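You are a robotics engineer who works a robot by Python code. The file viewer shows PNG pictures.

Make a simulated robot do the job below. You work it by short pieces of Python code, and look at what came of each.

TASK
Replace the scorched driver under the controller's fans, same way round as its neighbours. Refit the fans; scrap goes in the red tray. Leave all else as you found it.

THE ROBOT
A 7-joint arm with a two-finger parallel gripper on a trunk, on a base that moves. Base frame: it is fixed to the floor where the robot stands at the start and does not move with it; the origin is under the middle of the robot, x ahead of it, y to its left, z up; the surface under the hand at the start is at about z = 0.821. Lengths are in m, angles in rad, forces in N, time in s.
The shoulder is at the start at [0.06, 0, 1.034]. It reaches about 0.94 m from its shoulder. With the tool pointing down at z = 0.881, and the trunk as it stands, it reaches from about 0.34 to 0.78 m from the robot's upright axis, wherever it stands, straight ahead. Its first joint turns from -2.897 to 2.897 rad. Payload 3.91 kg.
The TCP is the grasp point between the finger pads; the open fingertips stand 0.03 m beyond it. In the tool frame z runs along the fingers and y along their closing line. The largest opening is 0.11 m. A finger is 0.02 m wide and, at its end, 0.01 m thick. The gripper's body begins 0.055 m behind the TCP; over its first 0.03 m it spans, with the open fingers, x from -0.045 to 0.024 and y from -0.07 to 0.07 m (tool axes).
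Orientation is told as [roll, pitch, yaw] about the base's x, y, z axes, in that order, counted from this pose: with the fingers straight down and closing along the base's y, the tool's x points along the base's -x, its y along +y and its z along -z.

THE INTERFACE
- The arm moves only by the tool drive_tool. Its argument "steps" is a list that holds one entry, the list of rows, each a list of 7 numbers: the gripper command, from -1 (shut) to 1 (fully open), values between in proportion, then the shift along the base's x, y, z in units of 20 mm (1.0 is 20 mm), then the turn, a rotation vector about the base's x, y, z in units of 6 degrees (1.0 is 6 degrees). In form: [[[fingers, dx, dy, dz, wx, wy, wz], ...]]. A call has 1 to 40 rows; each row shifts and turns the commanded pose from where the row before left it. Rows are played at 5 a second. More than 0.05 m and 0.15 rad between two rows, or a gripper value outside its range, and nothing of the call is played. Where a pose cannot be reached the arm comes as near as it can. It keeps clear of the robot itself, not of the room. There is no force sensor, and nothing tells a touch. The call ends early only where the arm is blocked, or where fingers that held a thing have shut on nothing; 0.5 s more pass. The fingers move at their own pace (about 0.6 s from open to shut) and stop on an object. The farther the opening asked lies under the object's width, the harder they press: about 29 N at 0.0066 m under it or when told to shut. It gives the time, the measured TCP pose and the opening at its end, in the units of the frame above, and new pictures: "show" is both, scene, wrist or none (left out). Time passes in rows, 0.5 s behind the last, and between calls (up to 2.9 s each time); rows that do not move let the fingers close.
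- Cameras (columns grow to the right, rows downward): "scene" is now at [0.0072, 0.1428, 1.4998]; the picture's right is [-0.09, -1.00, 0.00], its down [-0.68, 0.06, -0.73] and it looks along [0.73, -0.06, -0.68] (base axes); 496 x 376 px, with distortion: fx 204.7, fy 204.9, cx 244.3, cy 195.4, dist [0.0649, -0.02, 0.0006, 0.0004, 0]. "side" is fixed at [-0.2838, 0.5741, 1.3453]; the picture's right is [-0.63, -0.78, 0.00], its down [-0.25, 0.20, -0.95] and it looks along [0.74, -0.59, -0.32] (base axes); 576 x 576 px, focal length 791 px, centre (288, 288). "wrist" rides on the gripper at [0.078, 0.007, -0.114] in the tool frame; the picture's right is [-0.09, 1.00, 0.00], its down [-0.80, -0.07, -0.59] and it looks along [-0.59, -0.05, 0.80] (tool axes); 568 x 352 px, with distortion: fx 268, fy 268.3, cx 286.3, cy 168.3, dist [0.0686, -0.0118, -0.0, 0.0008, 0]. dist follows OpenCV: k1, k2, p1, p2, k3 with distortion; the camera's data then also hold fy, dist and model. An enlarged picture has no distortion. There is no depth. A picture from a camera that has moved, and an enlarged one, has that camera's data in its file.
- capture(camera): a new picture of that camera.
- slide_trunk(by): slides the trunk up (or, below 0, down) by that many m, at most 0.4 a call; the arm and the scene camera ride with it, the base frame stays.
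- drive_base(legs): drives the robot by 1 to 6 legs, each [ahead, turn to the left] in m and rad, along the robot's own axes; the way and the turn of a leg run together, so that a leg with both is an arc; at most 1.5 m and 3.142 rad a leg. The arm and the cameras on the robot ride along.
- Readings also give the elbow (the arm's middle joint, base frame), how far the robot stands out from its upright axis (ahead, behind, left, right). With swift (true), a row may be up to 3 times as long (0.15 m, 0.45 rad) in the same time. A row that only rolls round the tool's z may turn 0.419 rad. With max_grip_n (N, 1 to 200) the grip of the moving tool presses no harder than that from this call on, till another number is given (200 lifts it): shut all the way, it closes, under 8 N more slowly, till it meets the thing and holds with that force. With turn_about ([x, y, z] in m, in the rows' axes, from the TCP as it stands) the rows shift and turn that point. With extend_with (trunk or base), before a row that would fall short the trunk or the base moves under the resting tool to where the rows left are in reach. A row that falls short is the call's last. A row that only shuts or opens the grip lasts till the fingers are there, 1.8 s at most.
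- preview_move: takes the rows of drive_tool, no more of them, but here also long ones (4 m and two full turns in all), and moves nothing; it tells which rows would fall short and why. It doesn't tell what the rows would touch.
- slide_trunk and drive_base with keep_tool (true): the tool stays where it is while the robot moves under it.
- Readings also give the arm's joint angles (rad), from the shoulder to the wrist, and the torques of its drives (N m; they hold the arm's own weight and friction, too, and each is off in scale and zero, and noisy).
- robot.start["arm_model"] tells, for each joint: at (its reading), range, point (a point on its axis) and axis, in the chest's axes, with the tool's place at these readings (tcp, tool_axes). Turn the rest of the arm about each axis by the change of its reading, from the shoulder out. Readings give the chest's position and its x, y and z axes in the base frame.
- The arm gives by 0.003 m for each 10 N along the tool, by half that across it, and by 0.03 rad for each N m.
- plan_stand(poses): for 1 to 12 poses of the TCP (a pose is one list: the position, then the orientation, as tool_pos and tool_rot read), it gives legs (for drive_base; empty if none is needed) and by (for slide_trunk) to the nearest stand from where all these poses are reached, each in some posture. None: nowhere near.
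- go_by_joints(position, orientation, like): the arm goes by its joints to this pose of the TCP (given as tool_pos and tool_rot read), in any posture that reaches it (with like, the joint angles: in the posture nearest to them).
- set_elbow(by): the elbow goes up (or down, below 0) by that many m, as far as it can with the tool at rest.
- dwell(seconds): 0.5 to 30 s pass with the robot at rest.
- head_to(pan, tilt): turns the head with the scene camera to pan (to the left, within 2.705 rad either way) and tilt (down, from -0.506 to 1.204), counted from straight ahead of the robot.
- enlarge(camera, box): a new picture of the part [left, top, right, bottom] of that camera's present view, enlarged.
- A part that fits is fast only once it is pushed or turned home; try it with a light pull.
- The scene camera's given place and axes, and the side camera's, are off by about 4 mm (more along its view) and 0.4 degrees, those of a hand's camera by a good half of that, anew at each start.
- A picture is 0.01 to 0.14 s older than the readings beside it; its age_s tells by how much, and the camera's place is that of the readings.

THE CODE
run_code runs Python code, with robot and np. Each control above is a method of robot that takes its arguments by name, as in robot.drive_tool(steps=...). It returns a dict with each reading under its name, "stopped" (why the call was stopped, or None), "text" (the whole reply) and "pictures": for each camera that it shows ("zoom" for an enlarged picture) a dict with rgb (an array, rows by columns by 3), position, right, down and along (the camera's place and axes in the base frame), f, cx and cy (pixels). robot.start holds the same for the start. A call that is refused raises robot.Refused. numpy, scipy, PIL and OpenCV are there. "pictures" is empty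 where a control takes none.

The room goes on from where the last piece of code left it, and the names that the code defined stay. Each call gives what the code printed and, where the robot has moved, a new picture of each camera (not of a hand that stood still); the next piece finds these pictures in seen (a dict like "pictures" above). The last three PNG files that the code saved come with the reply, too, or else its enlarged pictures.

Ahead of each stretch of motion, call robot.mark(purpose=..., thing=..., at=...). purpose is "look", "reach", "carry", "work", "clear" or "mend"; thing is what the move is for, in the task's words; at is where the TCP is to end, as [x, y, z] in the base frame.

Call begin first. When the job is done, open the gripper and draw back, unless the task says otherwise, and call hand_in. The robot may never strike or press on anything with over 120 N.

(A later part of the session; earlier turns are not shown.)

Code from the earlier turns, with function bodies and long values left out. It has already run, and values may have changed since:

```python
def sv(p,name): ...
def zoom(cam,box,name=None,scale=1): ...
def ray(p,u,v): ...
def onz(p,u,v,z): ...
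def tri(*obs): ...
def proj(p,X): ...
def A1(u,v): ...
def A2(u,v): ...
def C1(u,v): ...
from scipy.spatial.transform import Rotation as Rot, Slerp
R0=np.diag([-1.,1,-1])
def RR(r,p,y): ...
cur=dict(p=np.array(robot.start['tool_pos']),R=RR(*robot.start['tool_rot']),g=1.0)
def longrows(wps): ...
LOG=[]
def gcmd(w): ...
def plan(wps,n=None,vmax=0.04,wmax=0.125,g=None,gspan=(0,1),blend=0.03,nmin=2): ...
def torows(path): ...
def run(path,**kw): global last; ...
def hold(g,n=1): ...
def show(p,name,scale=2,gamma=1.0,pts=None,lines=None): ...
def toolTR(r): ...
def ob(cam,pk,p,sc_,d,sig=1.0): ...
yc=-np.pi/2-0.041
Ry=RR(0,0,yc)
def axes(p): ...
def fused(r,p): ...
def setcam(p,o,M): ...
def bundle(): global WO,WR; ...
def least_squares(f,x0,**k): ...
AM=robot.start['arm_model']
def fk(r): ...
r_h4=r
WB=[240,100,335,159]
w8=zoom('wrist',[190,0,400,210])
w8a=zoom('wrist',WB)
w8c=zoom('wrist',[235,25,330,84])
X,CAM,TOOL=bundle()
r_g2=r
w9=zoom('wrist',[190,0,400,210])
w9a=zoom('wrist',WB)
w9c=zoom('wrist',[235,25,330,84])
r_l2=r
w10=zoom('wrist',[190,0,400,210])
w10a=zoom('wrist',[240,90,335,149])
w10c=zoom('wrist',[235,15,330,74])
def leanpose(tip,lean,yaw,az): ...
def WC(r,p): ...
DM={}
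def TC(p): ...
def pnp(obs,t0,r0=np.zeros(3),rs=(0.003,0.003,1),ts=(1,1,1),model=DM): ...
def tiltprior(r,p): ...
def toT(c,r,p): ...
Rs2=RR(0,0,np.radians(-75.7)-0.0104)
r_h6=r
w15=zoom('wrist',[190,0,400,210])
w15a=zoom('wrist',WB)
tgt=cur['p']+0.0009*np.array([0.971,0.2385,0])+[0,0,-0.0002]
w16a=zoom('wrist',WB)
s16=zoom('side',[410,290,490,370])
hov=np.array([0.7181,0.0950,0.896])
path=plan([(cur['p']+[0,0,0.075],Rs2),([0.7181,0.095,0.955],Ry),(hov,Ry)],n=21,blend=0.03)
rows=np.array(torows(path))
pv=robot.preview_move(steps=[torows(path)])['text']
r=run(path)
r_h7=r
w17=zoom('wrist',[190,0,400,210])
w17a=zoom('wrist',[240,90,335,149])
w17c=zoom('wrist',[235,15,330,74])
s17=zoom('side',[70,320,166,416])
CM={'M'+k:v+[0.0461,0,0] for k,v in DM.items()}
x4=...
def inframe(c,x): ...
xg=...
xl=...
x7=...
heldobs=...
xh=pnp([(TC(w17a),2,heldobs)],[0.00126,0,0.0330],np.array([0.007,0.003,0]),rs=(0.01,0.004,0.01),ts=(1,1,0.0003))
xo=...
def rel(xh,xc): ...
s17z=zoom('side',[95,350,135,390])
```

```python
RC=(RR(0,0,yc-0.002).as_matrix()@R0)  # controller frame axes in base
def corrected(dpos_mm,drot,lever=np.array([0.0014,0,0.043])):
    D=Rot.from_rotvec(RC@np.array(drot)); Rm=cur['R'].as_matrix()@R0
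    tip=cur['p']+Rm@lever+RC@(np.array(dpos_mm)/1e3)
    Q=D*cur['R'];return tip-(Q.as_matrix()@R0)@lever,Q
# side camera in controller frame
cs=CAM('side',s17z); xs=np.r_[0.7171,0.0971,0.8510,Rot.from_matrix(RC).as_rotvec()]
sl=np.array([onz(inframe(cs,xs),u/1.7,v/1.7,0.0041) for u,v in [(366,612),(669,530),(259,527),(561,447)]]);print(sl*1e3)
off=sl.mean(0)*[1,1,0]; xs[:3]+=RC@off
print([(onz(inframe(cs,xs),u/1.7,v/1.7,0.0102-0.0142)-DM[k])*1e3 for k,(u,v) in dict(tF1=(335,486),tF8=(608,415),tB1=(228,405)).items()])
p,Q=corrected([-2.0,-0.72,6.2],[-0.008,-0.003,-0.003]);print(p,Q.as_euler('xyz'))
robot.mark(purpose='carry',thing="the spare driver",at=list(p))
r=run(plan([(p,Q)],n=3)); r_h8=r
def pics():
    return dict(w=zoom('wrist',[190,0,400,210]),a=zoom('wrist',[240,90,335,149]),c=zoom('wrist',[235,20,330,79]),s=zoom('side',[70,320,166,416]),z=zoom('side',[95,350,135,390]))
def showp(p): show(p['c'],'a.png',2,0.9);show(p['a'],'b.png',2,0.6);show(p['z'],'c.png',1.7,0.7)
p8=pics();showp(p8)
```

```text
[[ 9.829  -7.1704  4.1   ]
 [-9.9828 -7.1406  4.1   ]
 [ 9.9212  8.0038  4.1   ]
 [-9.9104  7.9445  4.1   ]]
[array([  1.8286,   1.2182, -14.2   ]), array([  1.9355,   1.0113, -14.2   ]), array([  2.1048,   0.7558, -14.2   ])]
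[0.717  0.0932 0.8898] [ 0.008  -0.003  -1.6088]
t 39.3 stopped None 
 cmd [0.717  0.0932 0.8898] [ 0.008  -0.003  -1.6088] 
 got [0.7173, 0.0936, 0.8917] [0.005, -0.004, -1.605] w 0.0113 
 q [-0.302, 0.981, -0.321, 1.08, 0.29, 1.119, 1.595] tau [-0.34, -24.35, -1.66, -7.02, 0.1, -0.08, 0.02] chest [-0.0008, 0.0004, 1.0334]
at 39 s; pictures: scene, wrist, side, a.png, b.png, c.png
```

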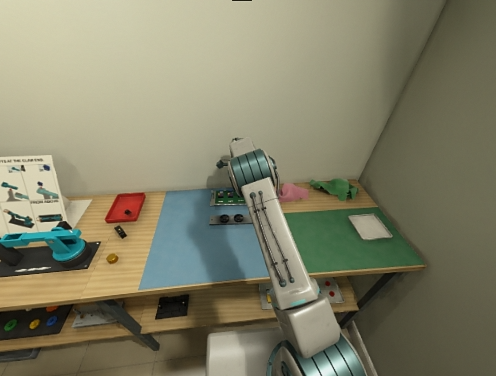

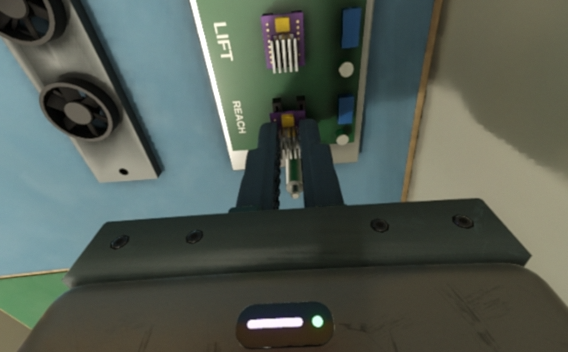

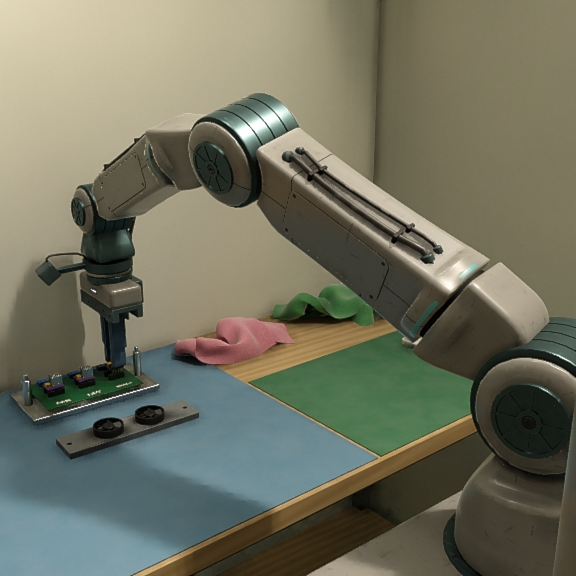

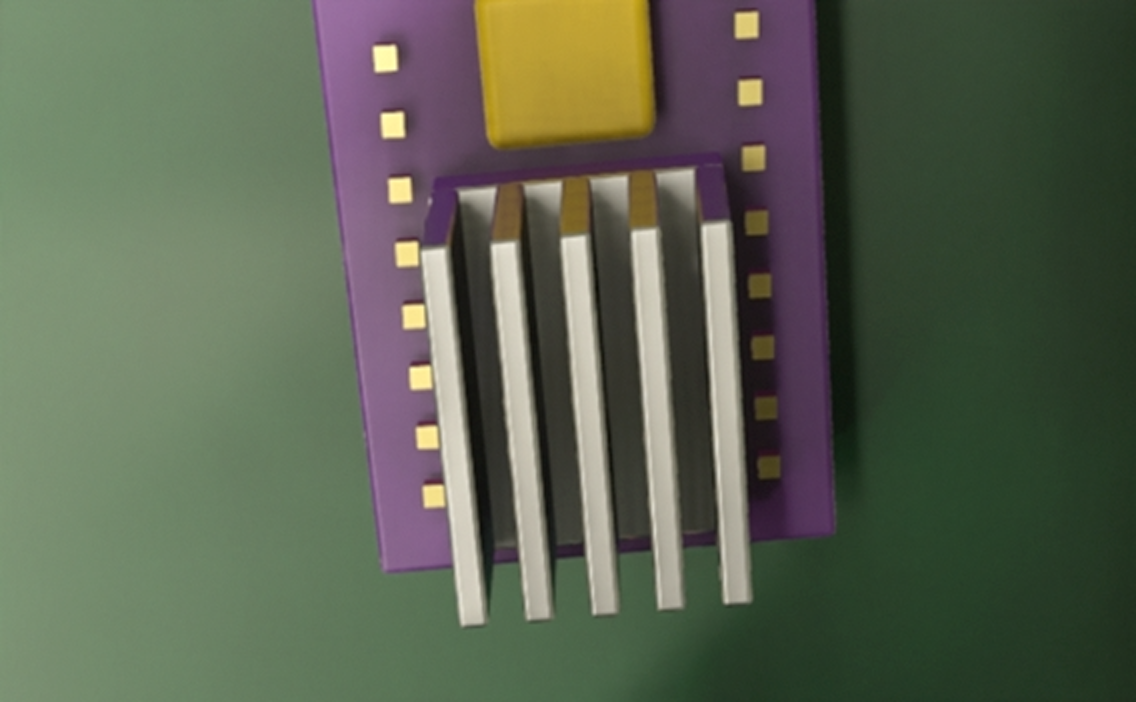

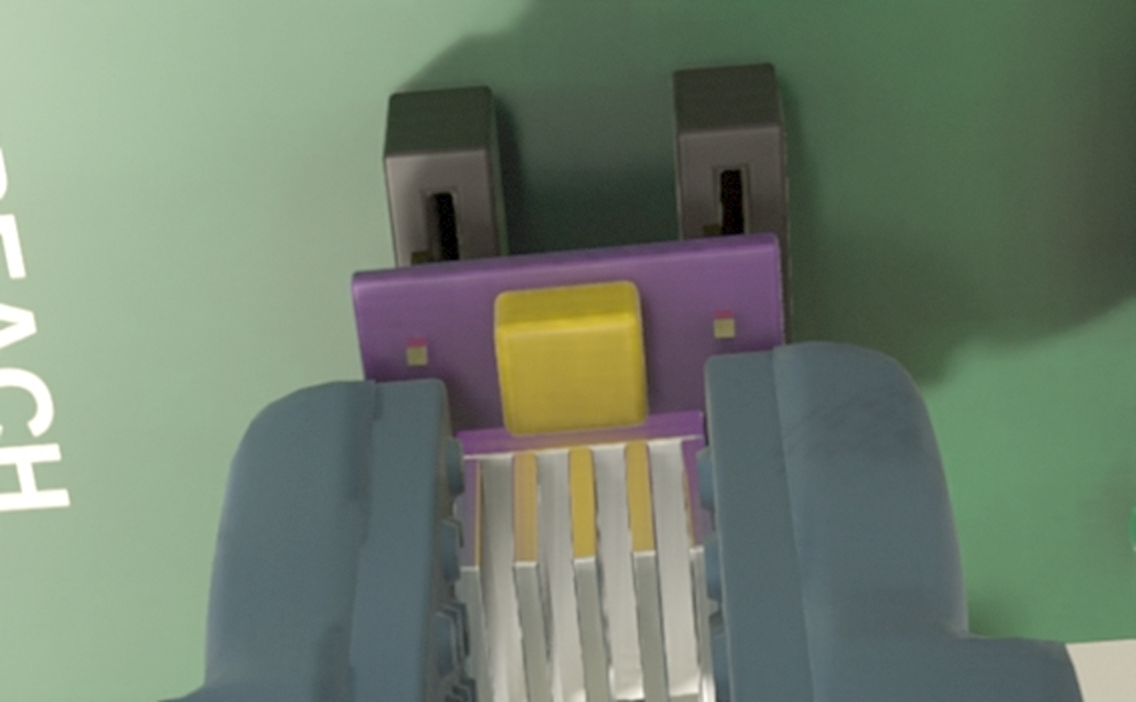

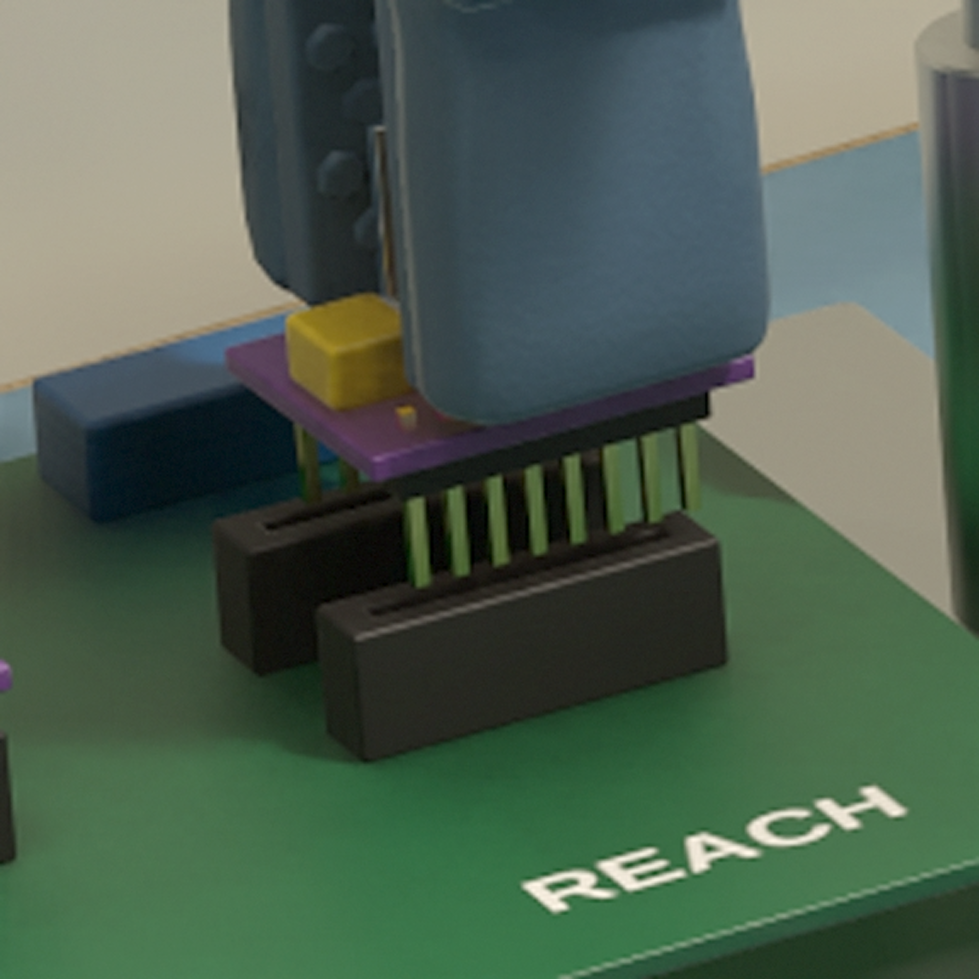

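```python
x8=pnp([(TC(p8['a']),2,dict(s1=(389,94),s2=(491,85),s3=(673,71),s4=(774,62))),(TC(p8['c']),2,dict(MpF1=(385.5,58.5),MpF8=(433.5,497),MpB1=(746.5,25.5),MpB8=(768.5,468),MFR=(382,573),MBR=(836,534),MhFL=(422,248),MhBL=(729,220),MhFR=(460,627),MhBR=(751,602)))],[0,0,0.04],tiltprior(r_h8,p8['w']),rs=(0.001,0.001,1),model=CM)
rel(xh,x8)
print([(onz(inframe(cs,xs),u/1.7,v/1.7,0.0102-0.0082)-DM[k])*1e3 for k,(u,v) in dict(tF1=(421,585),tF8=(692,509)).items()])
def fkJ(q):
    Rm=np.eye(3);t=np.zeros(3);ax=[];pp=[]
    for i in range(7):
        a_=np.array(AM['axis'][i])/np.linalg.norm(AM['axis'][i]);pi=np.array(AM['point'][i])
        ax.append(Rm@a_);pp.append(Rm@pi+t)
        Ri=Rot.from_rotvec(a_*(q[i]-AM['at'][i])).as_matrix();t=t+Rm@(pi-Ri@pi);Rm=Rm@Ri
    T=Rm@np.array(AM['tcp'])+t
    return T,Rm@np.array(AM['tool_axes']).T,np.array([np.r_[np.cross(a_,T-p_),a_] for a_,p_ in zip(ax,pp)]).T
prev=None
T00=np.array(AM['tcp']);P00=np.array(robot.start['tool_pos'])
for cp,cR,rr_ in LOG:
    q=np.array(rr_['joint angles']);T,Rm,J=fkJ(q)
    e=np.r_[T-T00+P00-cp,(Rot.from_matrix(Rm@R0)*cR.inv()).as_rotvec()]
    dq=np.linalg.solve(J[:,[0,1,3,4,5,6]],e)
    print(rr_['time_s'],'err',(e*1e3).round(1),'dq',(dq*1e3).round(1),'moved',None if prev is None else ((q-prev)*1e3).round(0))
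    prev=q
```

```text
t mm [ 3.51  0.91 40.25] rot [0.0045 0.0059 0.0065] rms 0.73
tF1 [-2.13 -1.31 -7.41]
tF8 [-2.13 -1.22 -7.5 ]
tB1 [-2.06 -1.31 -7.18]
tB8 [-2.06 -1.22 -7.26]
rel rot [ 0.0153 -0.0047 -0.0049]
[array([-1.5208, -2.6401, -8.2   ]), array([-1.6275, -2.2455, -8.2   ])]
4.5 err [ 0.7  0.7 -0.  -3.9 -1.8 -1.2] dq [-1.5  2.4 -4.7 -3.9  0.8  5. ] moved None
6.3 err [ 1.2 -1.5  1.   3.3 -1.8  1.6] dq [ 3.9  0.3 -3.6  3.1  1.2 -5.7] moved [ 18.  54.  18.  44.  12. -99. -41.]
7.5 err [-0.1 -0.7  1.   3.3  1.1  2.6] dq [ 1.9 -1.7  0.4  3.1  2.1 -5.7] moved [-2. -2.  0.  4.  0.  1.  0.]
9.9 err [ 0.2 -0.5  1.1  2.8  1.9  1.8] dq [ 2.2  0.2 -3.6  2.8  4.9 -4. ] moved [  0. -31.  -6. -27.  -7.  58.   7.]
12.4 err [-0.7  0.3  2.   3.2  0.8  1.7] dq [ 0.2 -4.8  2.2  2.4  2.9 -4.1] moved [-124. -230.   18.  719.   19. -482.  -40.]
13.0 err [-0.7  1.2  2.   2.7 -1.1  5.2] dq [-1.8 -5.   2.4  1.6  1.1 -5. ] moved [-2. -2.  0.  0. -2.  0.  0.]
15.8 err [ 0.2  1.1 -0.6 -4.5 -2.9 -0.4] dq [-3.2  0.4  1.1 -4.7 -4.3  5.2] moved [ 175.  223.  -23. -621.  -13.  393.  -36.]
16.8 err [-0.1 -0.5  0.3 -6.  -3.5 -0.3] dq [-1.8 -2.5  4.2 -7.  -5.2  4.2] moved [  2.  26.   5.  19.   5. -45.  -6.]
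17.7 err [-1.2  0.   0.6 -6.  -1.4  0.9] dq [-3.2 -4.9  8.1 -7.2 -4.6  3.4] moved [ 0.  2.  0. -5.  0.  5.  0.]
19.1 err [-0.6  1.8  0.2 -5.2 -2.7  2.3] dq [-5.2 -2.7  4.7 -6.  -4.7  4.2] moved [ -2. -14.  -1.  -9.  -4.  21.   4.]
23.1 err [-1.2  1.1  0.3  2.1  6.4 -2. ] dq [ 0.6  3.1 -8.7  3.4  8.5  5. ] moved [-587.  279.  -96. -507.  177. -222. 1201.]
24.4 err [-0.2  0.4  1.1  1.7  4.1 -1.4] dq [ 1.9  2.1 -8.4  2.2  7.7  3. ] moved [ 11.  60.   3. -48.   1. -17.   7.]
25.0 err [ 0.  -0.6 -0.3 -1.5  1.4 -1.7] dq [ 0.3 -0.2  0.7 -1.   1.4  1.6] moved [-2. -2. -2.  9. -1. -6. -2.]
31.5 err [ 0.3  1.   0.4 -0.5  3.1  0.5] dq [-2.4 -0.7  0.  -3.7  2.2  3.9] moved [ 1445.  -485.   102.   852.  -189.    93. -2424.]
32.7 err [-0.4  1.3  1.2 -0.3 -4.1 -0.5] dq [-1.3 -6.1  8.6  3.  -5.2 -2. ] moved [  7.  28.  10.  26.  16. -58.  -4.]
33.9 err [-0.   1.7  2.5 -2.2 -6.4 -0.5] dq [-2.3 -9.6 10.8  2.8 -7.  -1.3] moved [-2. -2.  0.  0.  0. -1.  2.]
38.5 err [ 0.3  1.9  1.8  6.  -4.4 -3.4] dq [-1.5 -3.7  2.   5.6 -2.7  2. ] moved [-872.  122.  -24. -335.   14.  214. 1215.]
39.3 err [-0.6  0.6  1.4 -1.4  4.3  4. ] dq [-0.8 -0.4 -3.6 -2.2  8.1 -1.4] moved [ -2.   2.  -2.  17.  -7. -17. -11.]
at 39 s; pictures: none, as the robot has not moved
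```

```python
p,Q=corrected([1.9,1.2,0],[0,0,0])
robot.mark(purpose='carry',thing="the spare driver",at=list(p))
r=run(plan([(p,Q)],n=2)); r_h9=r
p9=pics();showp(p9)
```

```text
t 39.9 stopped None 
 cmd [0.7182 0.095  0.8898] [ 0.008  -0.003  -1.6088] 
 got [0.7168, 0.0951, 0.8909] [0.005, -0.004, -1.605] w 0.0113 
 q [-0.302, 0.986, -0.321, 1.072, 0.29, 1.122, 1.599] tau [0.03, -24.42, -1.76, -7.1, 0.06, -0.04, -0.05] chest [-0.0007, 0.0005, 1.0334]
at 40 s; pictures: scene, wrist, side, a.png, b.png, c.png
```

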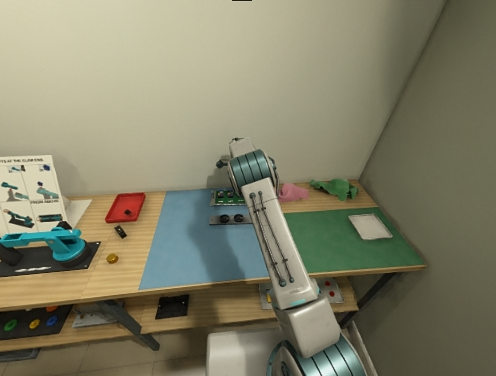

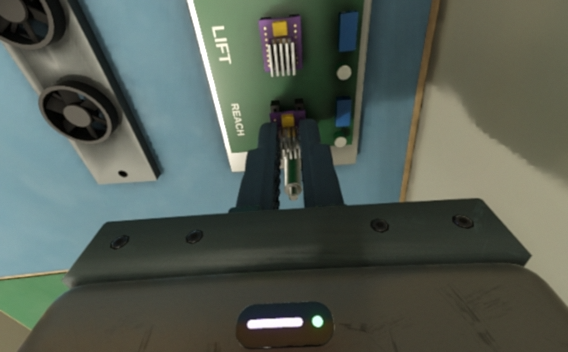

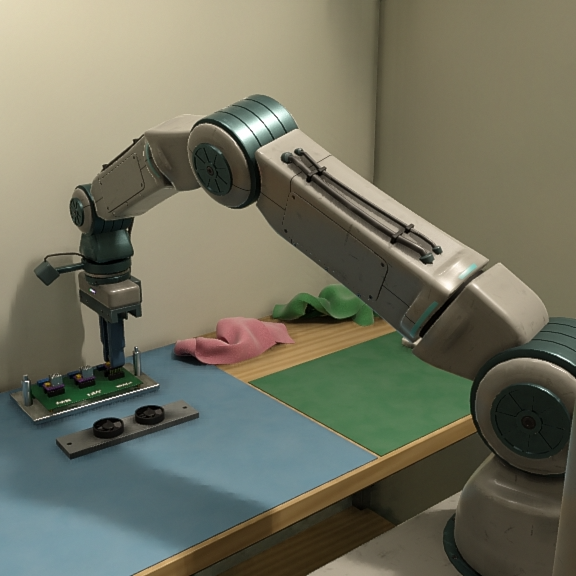

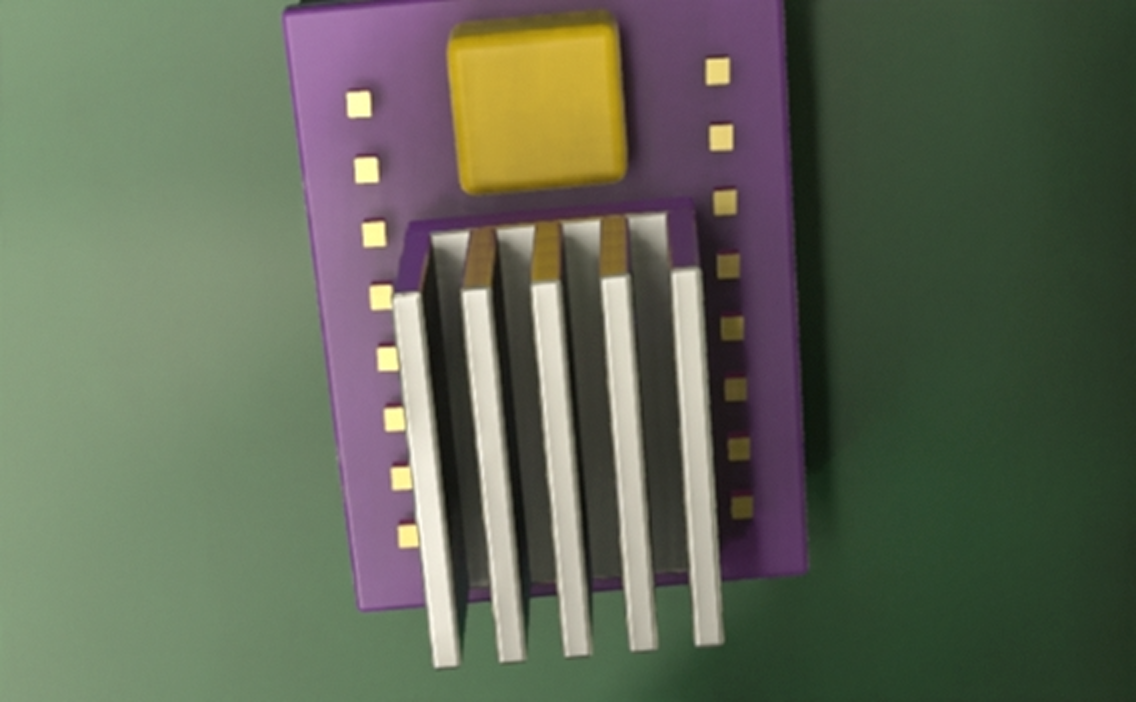

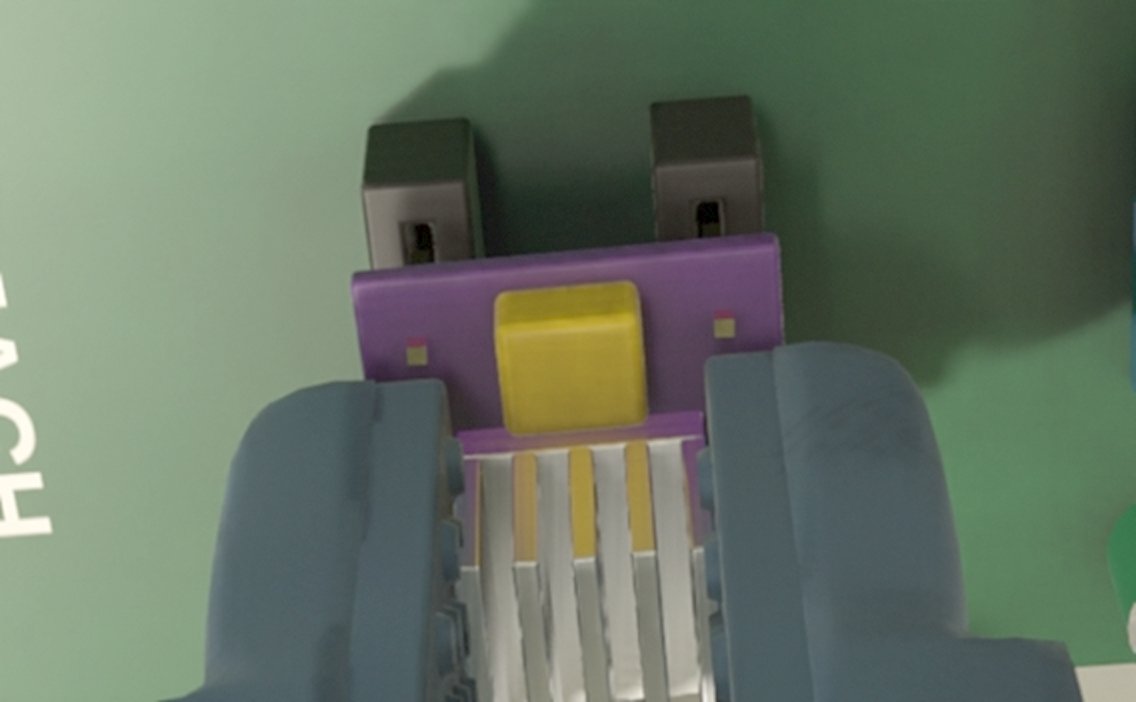

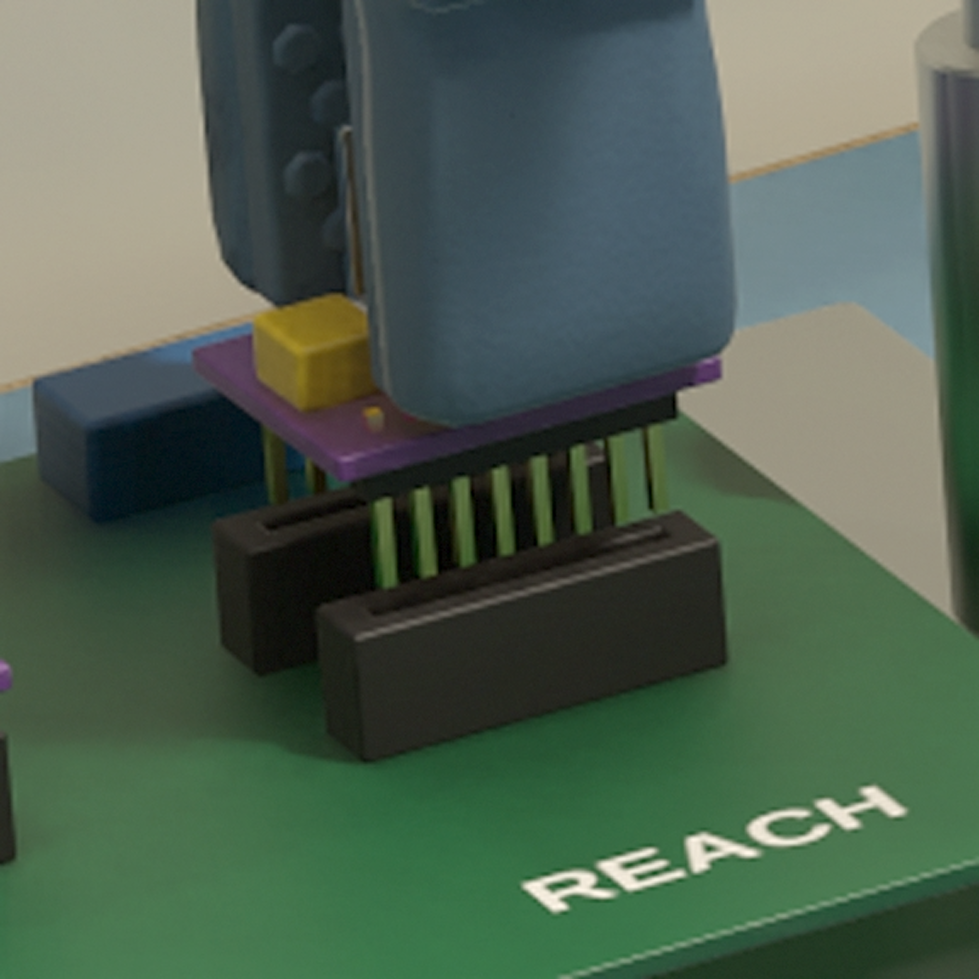

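```python
x9=pnp([(TC(p9['a']),2,dict(s1=(368,127),s2=(469,118),s3=(650,103),s4=(751,94))),(TC(p9['c']),2,dict(MpF1=(358.5,104),MpF3=(374,234.5),MpB1=(717.5,71.5),MpB8=(742,507.5),MFR=(358,611),MBR=(809,572),MhFL=(394,295),MhBL=(699,267),MhFR=(433,668),MhBR=(723,644)))],[0,0,0.04],tiltprior(r_h9,p9['w']),rs=(0.001,0.001,1),model=CM)
rel(xh,x9)
p,Q=corrected([0.2,0.05,4.3],[0,0,0])
robot.mark(purpose='carry',thing="the spare driver",at=list(p))
r=run(plan([(p,Q)],n=3)); r_i1=r
p10=pics();showp(p10)
```

```text
t mm [ 1.94 -0.4  40.05] rot [0.0051 0.0058 0.0063] rms 0.55
tF1 [-0.55 -0.   -7.2 ]
tF8 [-0.55  0.08 -7.28]
tB1 [-0.48 -0.   -6.98]
tB8 [-0.48  0.08 -7.06]
rel rot [ 0.0147 -0.0046 -0.0046]
t 40.6 stopped None 
 cmd [0.7183 0.0952 0.8855] [ 0.008  -0.003  -1.6088] 
 got [0.7174, 0.0969, 0.889] [0.015, -0.005, -1.607] w 0.0113 
 q [-0.307, 0.983, -0.323, 1.082, 0.291, 1.105, 1.6] tau [0.02, -22.39, -1.01, -5.92, 0.2, -0.16, -0.06] chest [-0.0012, 0.0004, 1.0335]
at 41 s; pictures: scene, wrist, side, a.png, b.png, c.png
```

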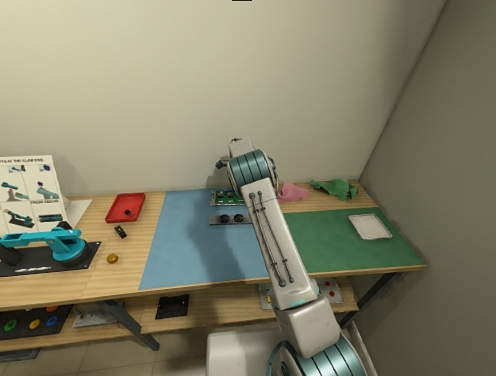

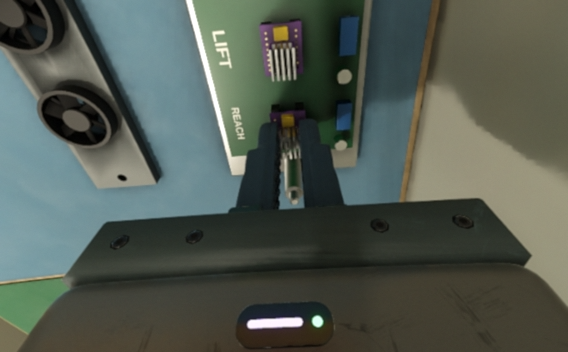

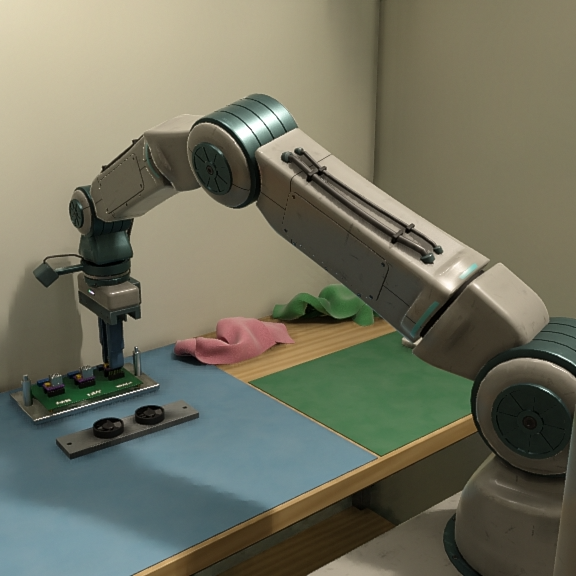

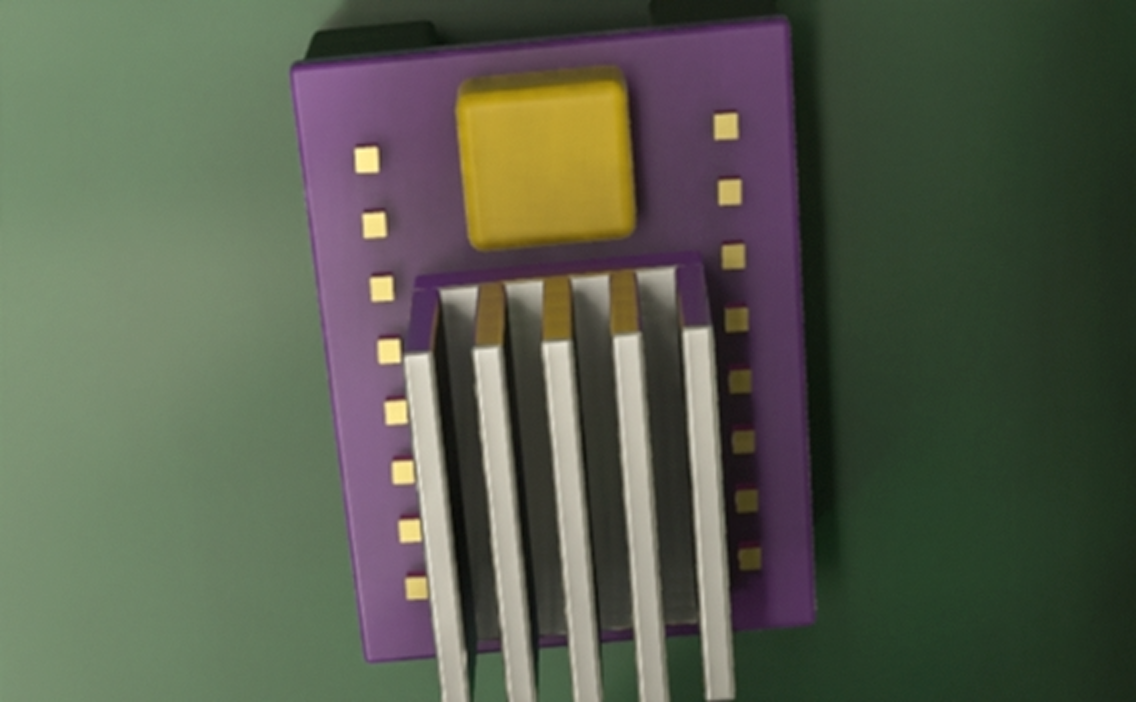

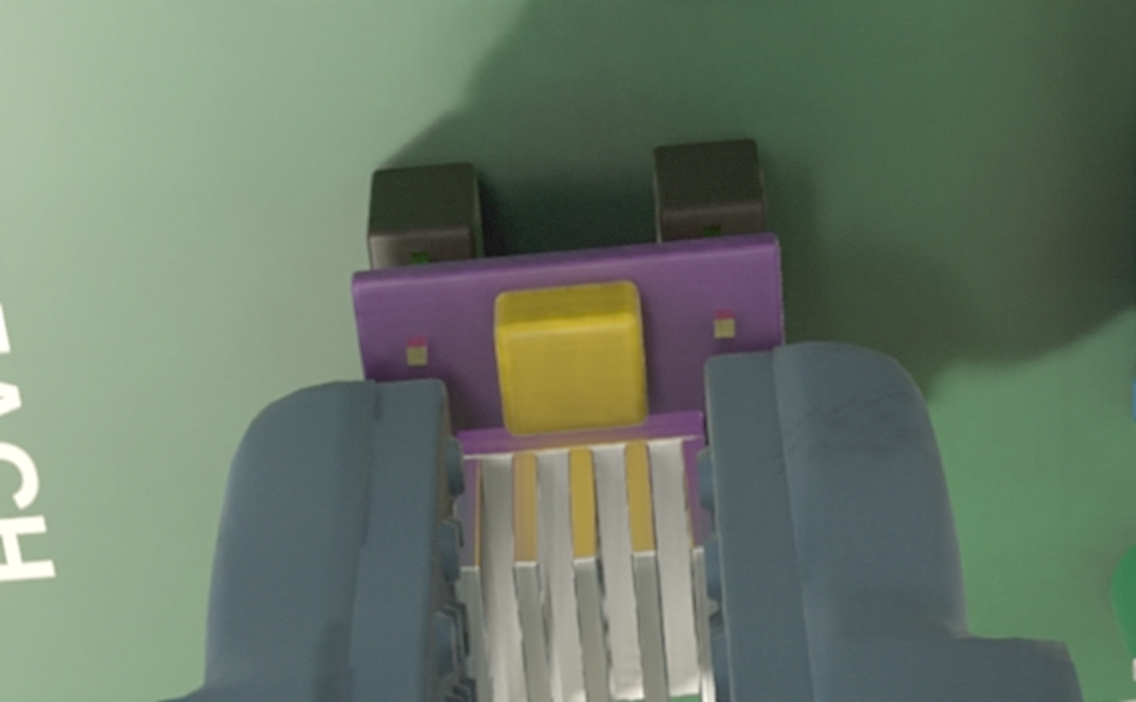

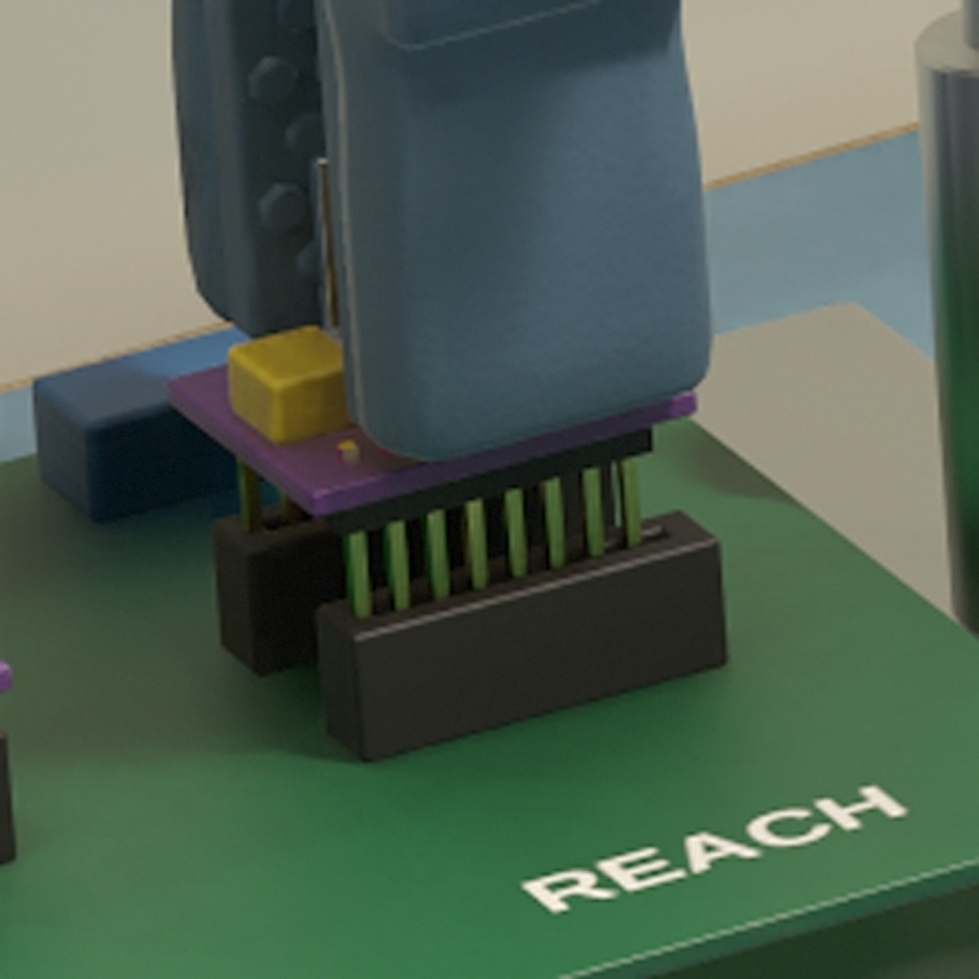

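```python
x10=pnp([(TC(p10['a']),2,dict(s1=(372,171),s2=(474,162),s3=(654,147),s4=(756,138))),(TC(p10['c']),2,dict(MpF1=(367,160),MpF3=(382,289),MpF8=(416,588.5),MpB1=(726,126.5),MpB8=(750,559),MFR=(365,662),MBR=(817,623),MhFL=(405,354),MhBL=(710,325),MhBR=(735,698)))],[0,0,0.04],tiltprior(r_i1,p10['w']),rs=(0.001,0.001,1),model=CM)
rel(xh,x10)
print([(onz(inframe(cs,xs),u/1.7,v/1.7,0.0041)-DM[k])*1e3 for k,(u,v) in dict(tF1=(363,616),tF8=(633,543)).items()])
print(r_i1['text'])
```

```text
t mm [ 0.05 -0.2  38.53] rot [0.0142 0.0059 0.0059] rms 0.59
tF1 [ 1.34 -0.16 -5.6 ]
tF8 [ 1.34 -0.09 -5.68]
tB1 [ 1.4  -0.16 -5.52]
tB8 [ 1.4  -0.09 -5.6 ]
rel rot [ 0.0056 -0.0046 -0.0043]
[array([ 1.3602, -0.3805, -6.1   ]), array([ 1.5203, -0.3668, -6.1   ])]
time_s: 40.6
tool_pos: [0.7174, 0.0969, 0.889]
tool_rot: [0.015, -0.005, -1.607]
grip_width: 0.0113
joint angles: [-0.307, 0.983, -0.323, 1.082, 0.291, 1.105, 1.6]
joint torques: [0.02, -22.39, -1.01, -5.92, 0.2, -0.16, -0.06]
elbow: [0.3848, 0.0905, 1.2156]
joints allow a turn about the tool's z of: [1.571, -5.236]
trunk travel left (down, up): [-0.479, 0.131]
robot x, y, heading: [0.0002, -0.0018, 0.002]
stands out: [0.773, 0.25, 0.258, 0.258]
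chest position: [-0.0012, 0.0004, 1.0335]
chest axes: [[1.0, -0.0001, 0.0003], [0.0001, 1.0, 0.0], [-0.0003, 0.0, 1.0]]
head pan, tilt: [-0.086, 0.747]
at 41 s; pictures: none, as the robot has not moved
```

```python
p1,Q=corrected([-0.4,0.05,-1.2],[0,0,0]);p2,_=corrected([-1.0,0.1,-1.2],[0,0,0]);p3,_=corrected([-1.5,0.1,-1.2],[0,0,0])
robot.mark(purpose='work',thing="the spare driver",at=list(p3))
r=run([(p1,Q,-1.0),(p2,Q,-1.0),(p3,Q,-1.0)]); r_i2=r
p11=pics();showp(p11)
```

```text
t 41.3 stopped None 
 cmd [0.7183 0.0937 0.8867] [ 0.008  -0.003  -1.6088] 
 got [0.7173, 0.0966, 0.889] [0.014, -0.002, -1.605] w 0.0113 
 q [-0.304, 0.981, -0.321, 1.086, 0.293, 1.103, 1.595] tau [1.57, -22.93, -2.12, -5.71, -0.28, 0.04, -0.07] chest [-0.001, 0.0006, 1.0334]
at 41 s; pictures: scene, wrist, side, a.png, b.png, c.png
```

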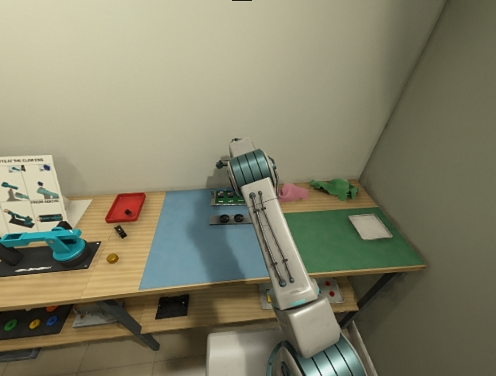

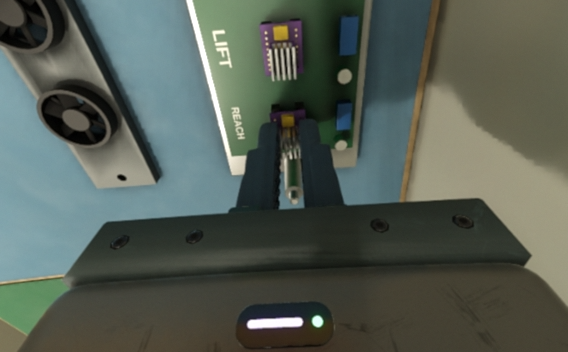

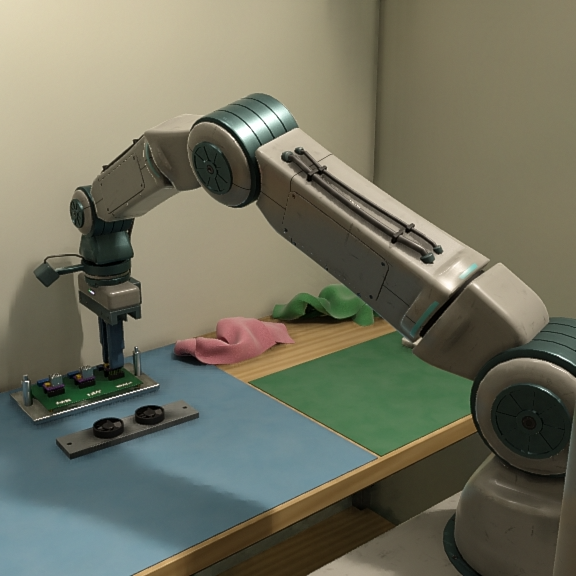

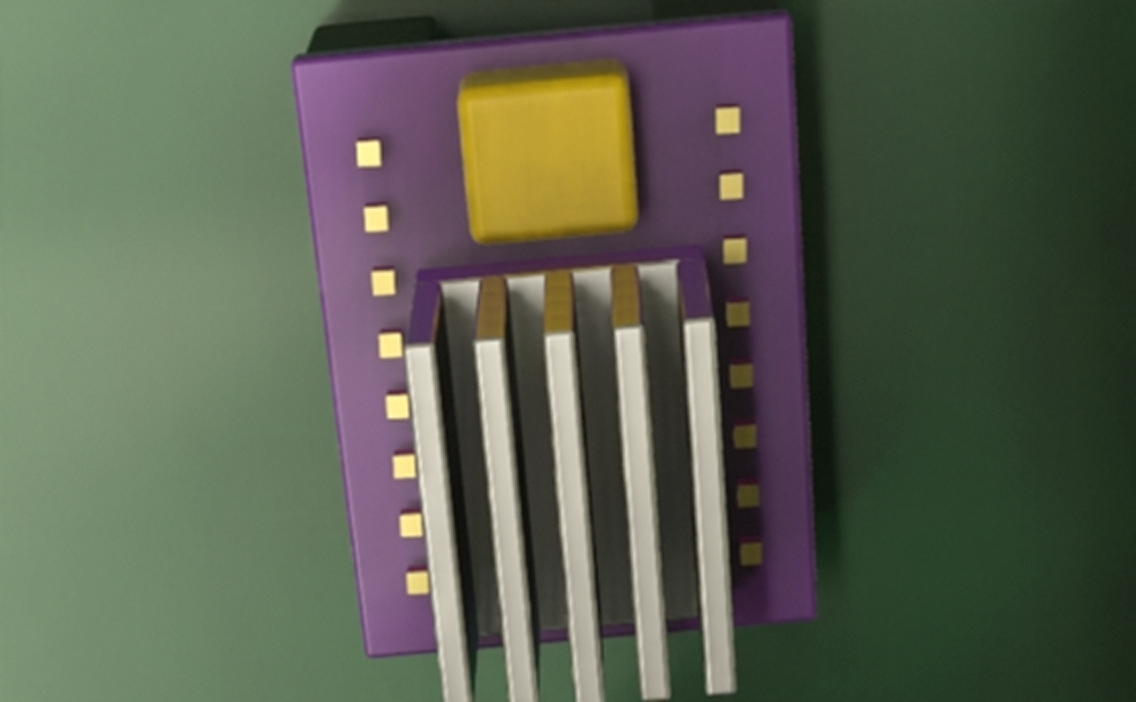

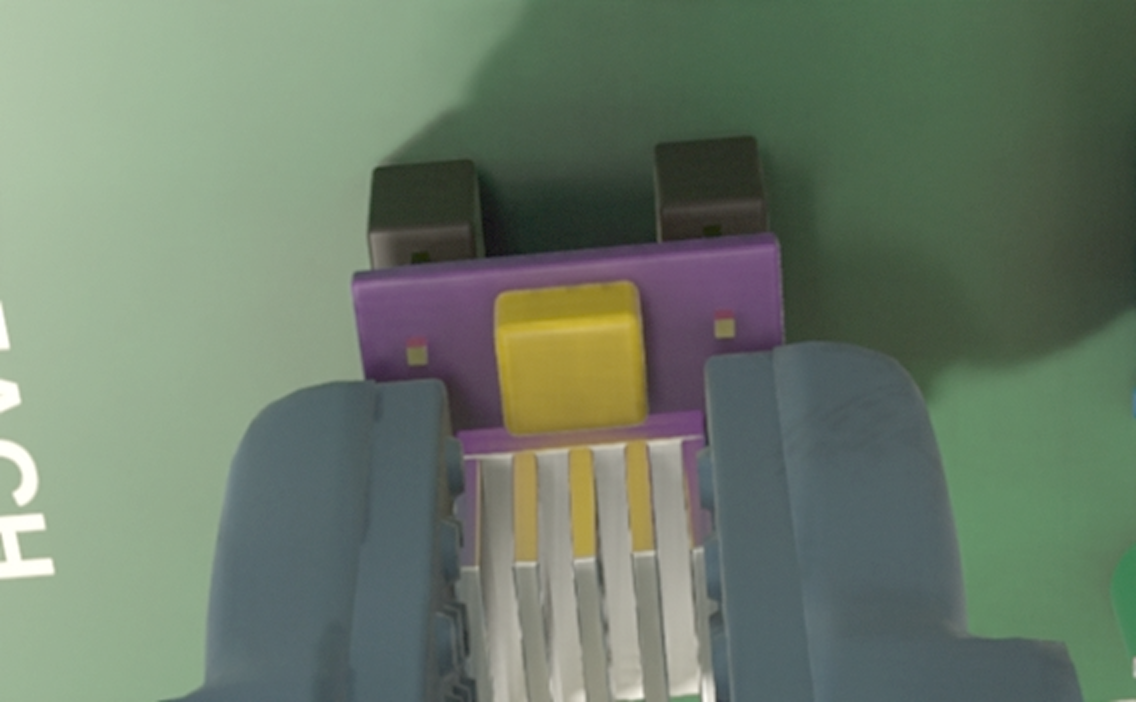

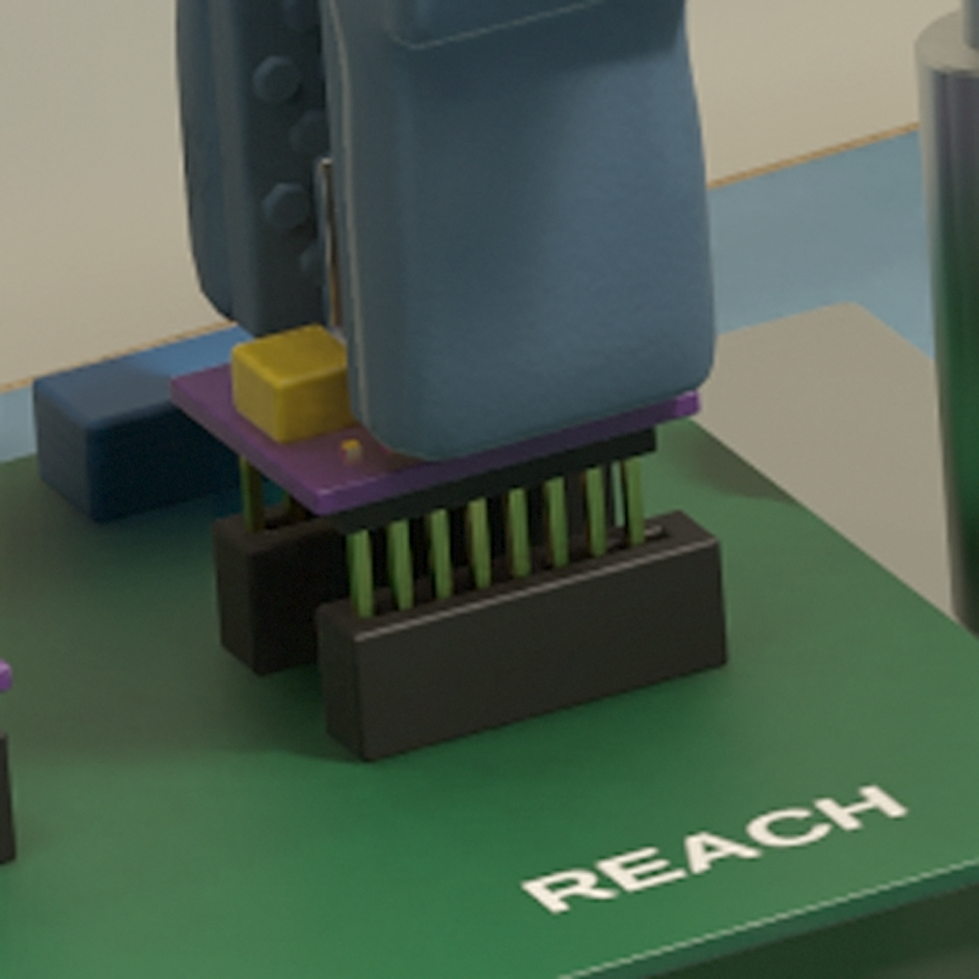

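```python
def shift(ds,g=None,**kw):
    """pure shifts (mm, controller axes), exact zero turn"""
    global last
    g=cur['g'] if g is None else g
    rows=[[float(g),*[float(v) for v in RC@(np.array(d)/1e3)/0.02],0.0,0.0,0.0] for d in ds]
    r=robot.drive_tool(steps=[rows],**kw);last=r
    cur['p']=cur['p']+RC@(np.sum(ds,0)/1e3);cur['g']=g;LOG.append((cur['p'].copy(),cur['R'],r))
    print('t',r['time_s'],'stopped',r['stopped'],'\n cmd',cur['p'],cur['R'].as_euler('xyz'),'\n got',r['tool_pos'],r['tool_rot'],'w',r['grip_width'],'\n q',r['joint angles'],'tau',r['joint torques'])
    return r
robot.mark(purpose='work',thing="the spare driver",at=list(cur['p']+[0,0,0.0012]))
r_i3=shift([[0,0,-1.2]])
p12=pics();showp(p12)
```

```text
t 41.8 stopped None 
 cmd [0.7183 0.0937 0.8879] [ 0.008  -0.003  -1.6088] 
 got [0.7171, 0.0933, 0.8883] [0.009, -0.004, -1.605] w 0.0113 
 q [-0.302, 0.984, -0.321, 1.079, 0.291, 1.112, 1.595] tau [1.22, -23.98, -2.7, -7.68, -0.28, -0.55, 0.01]
at 42 s; pictures: scene, wrist, side, a.png, b.png, c.png
```

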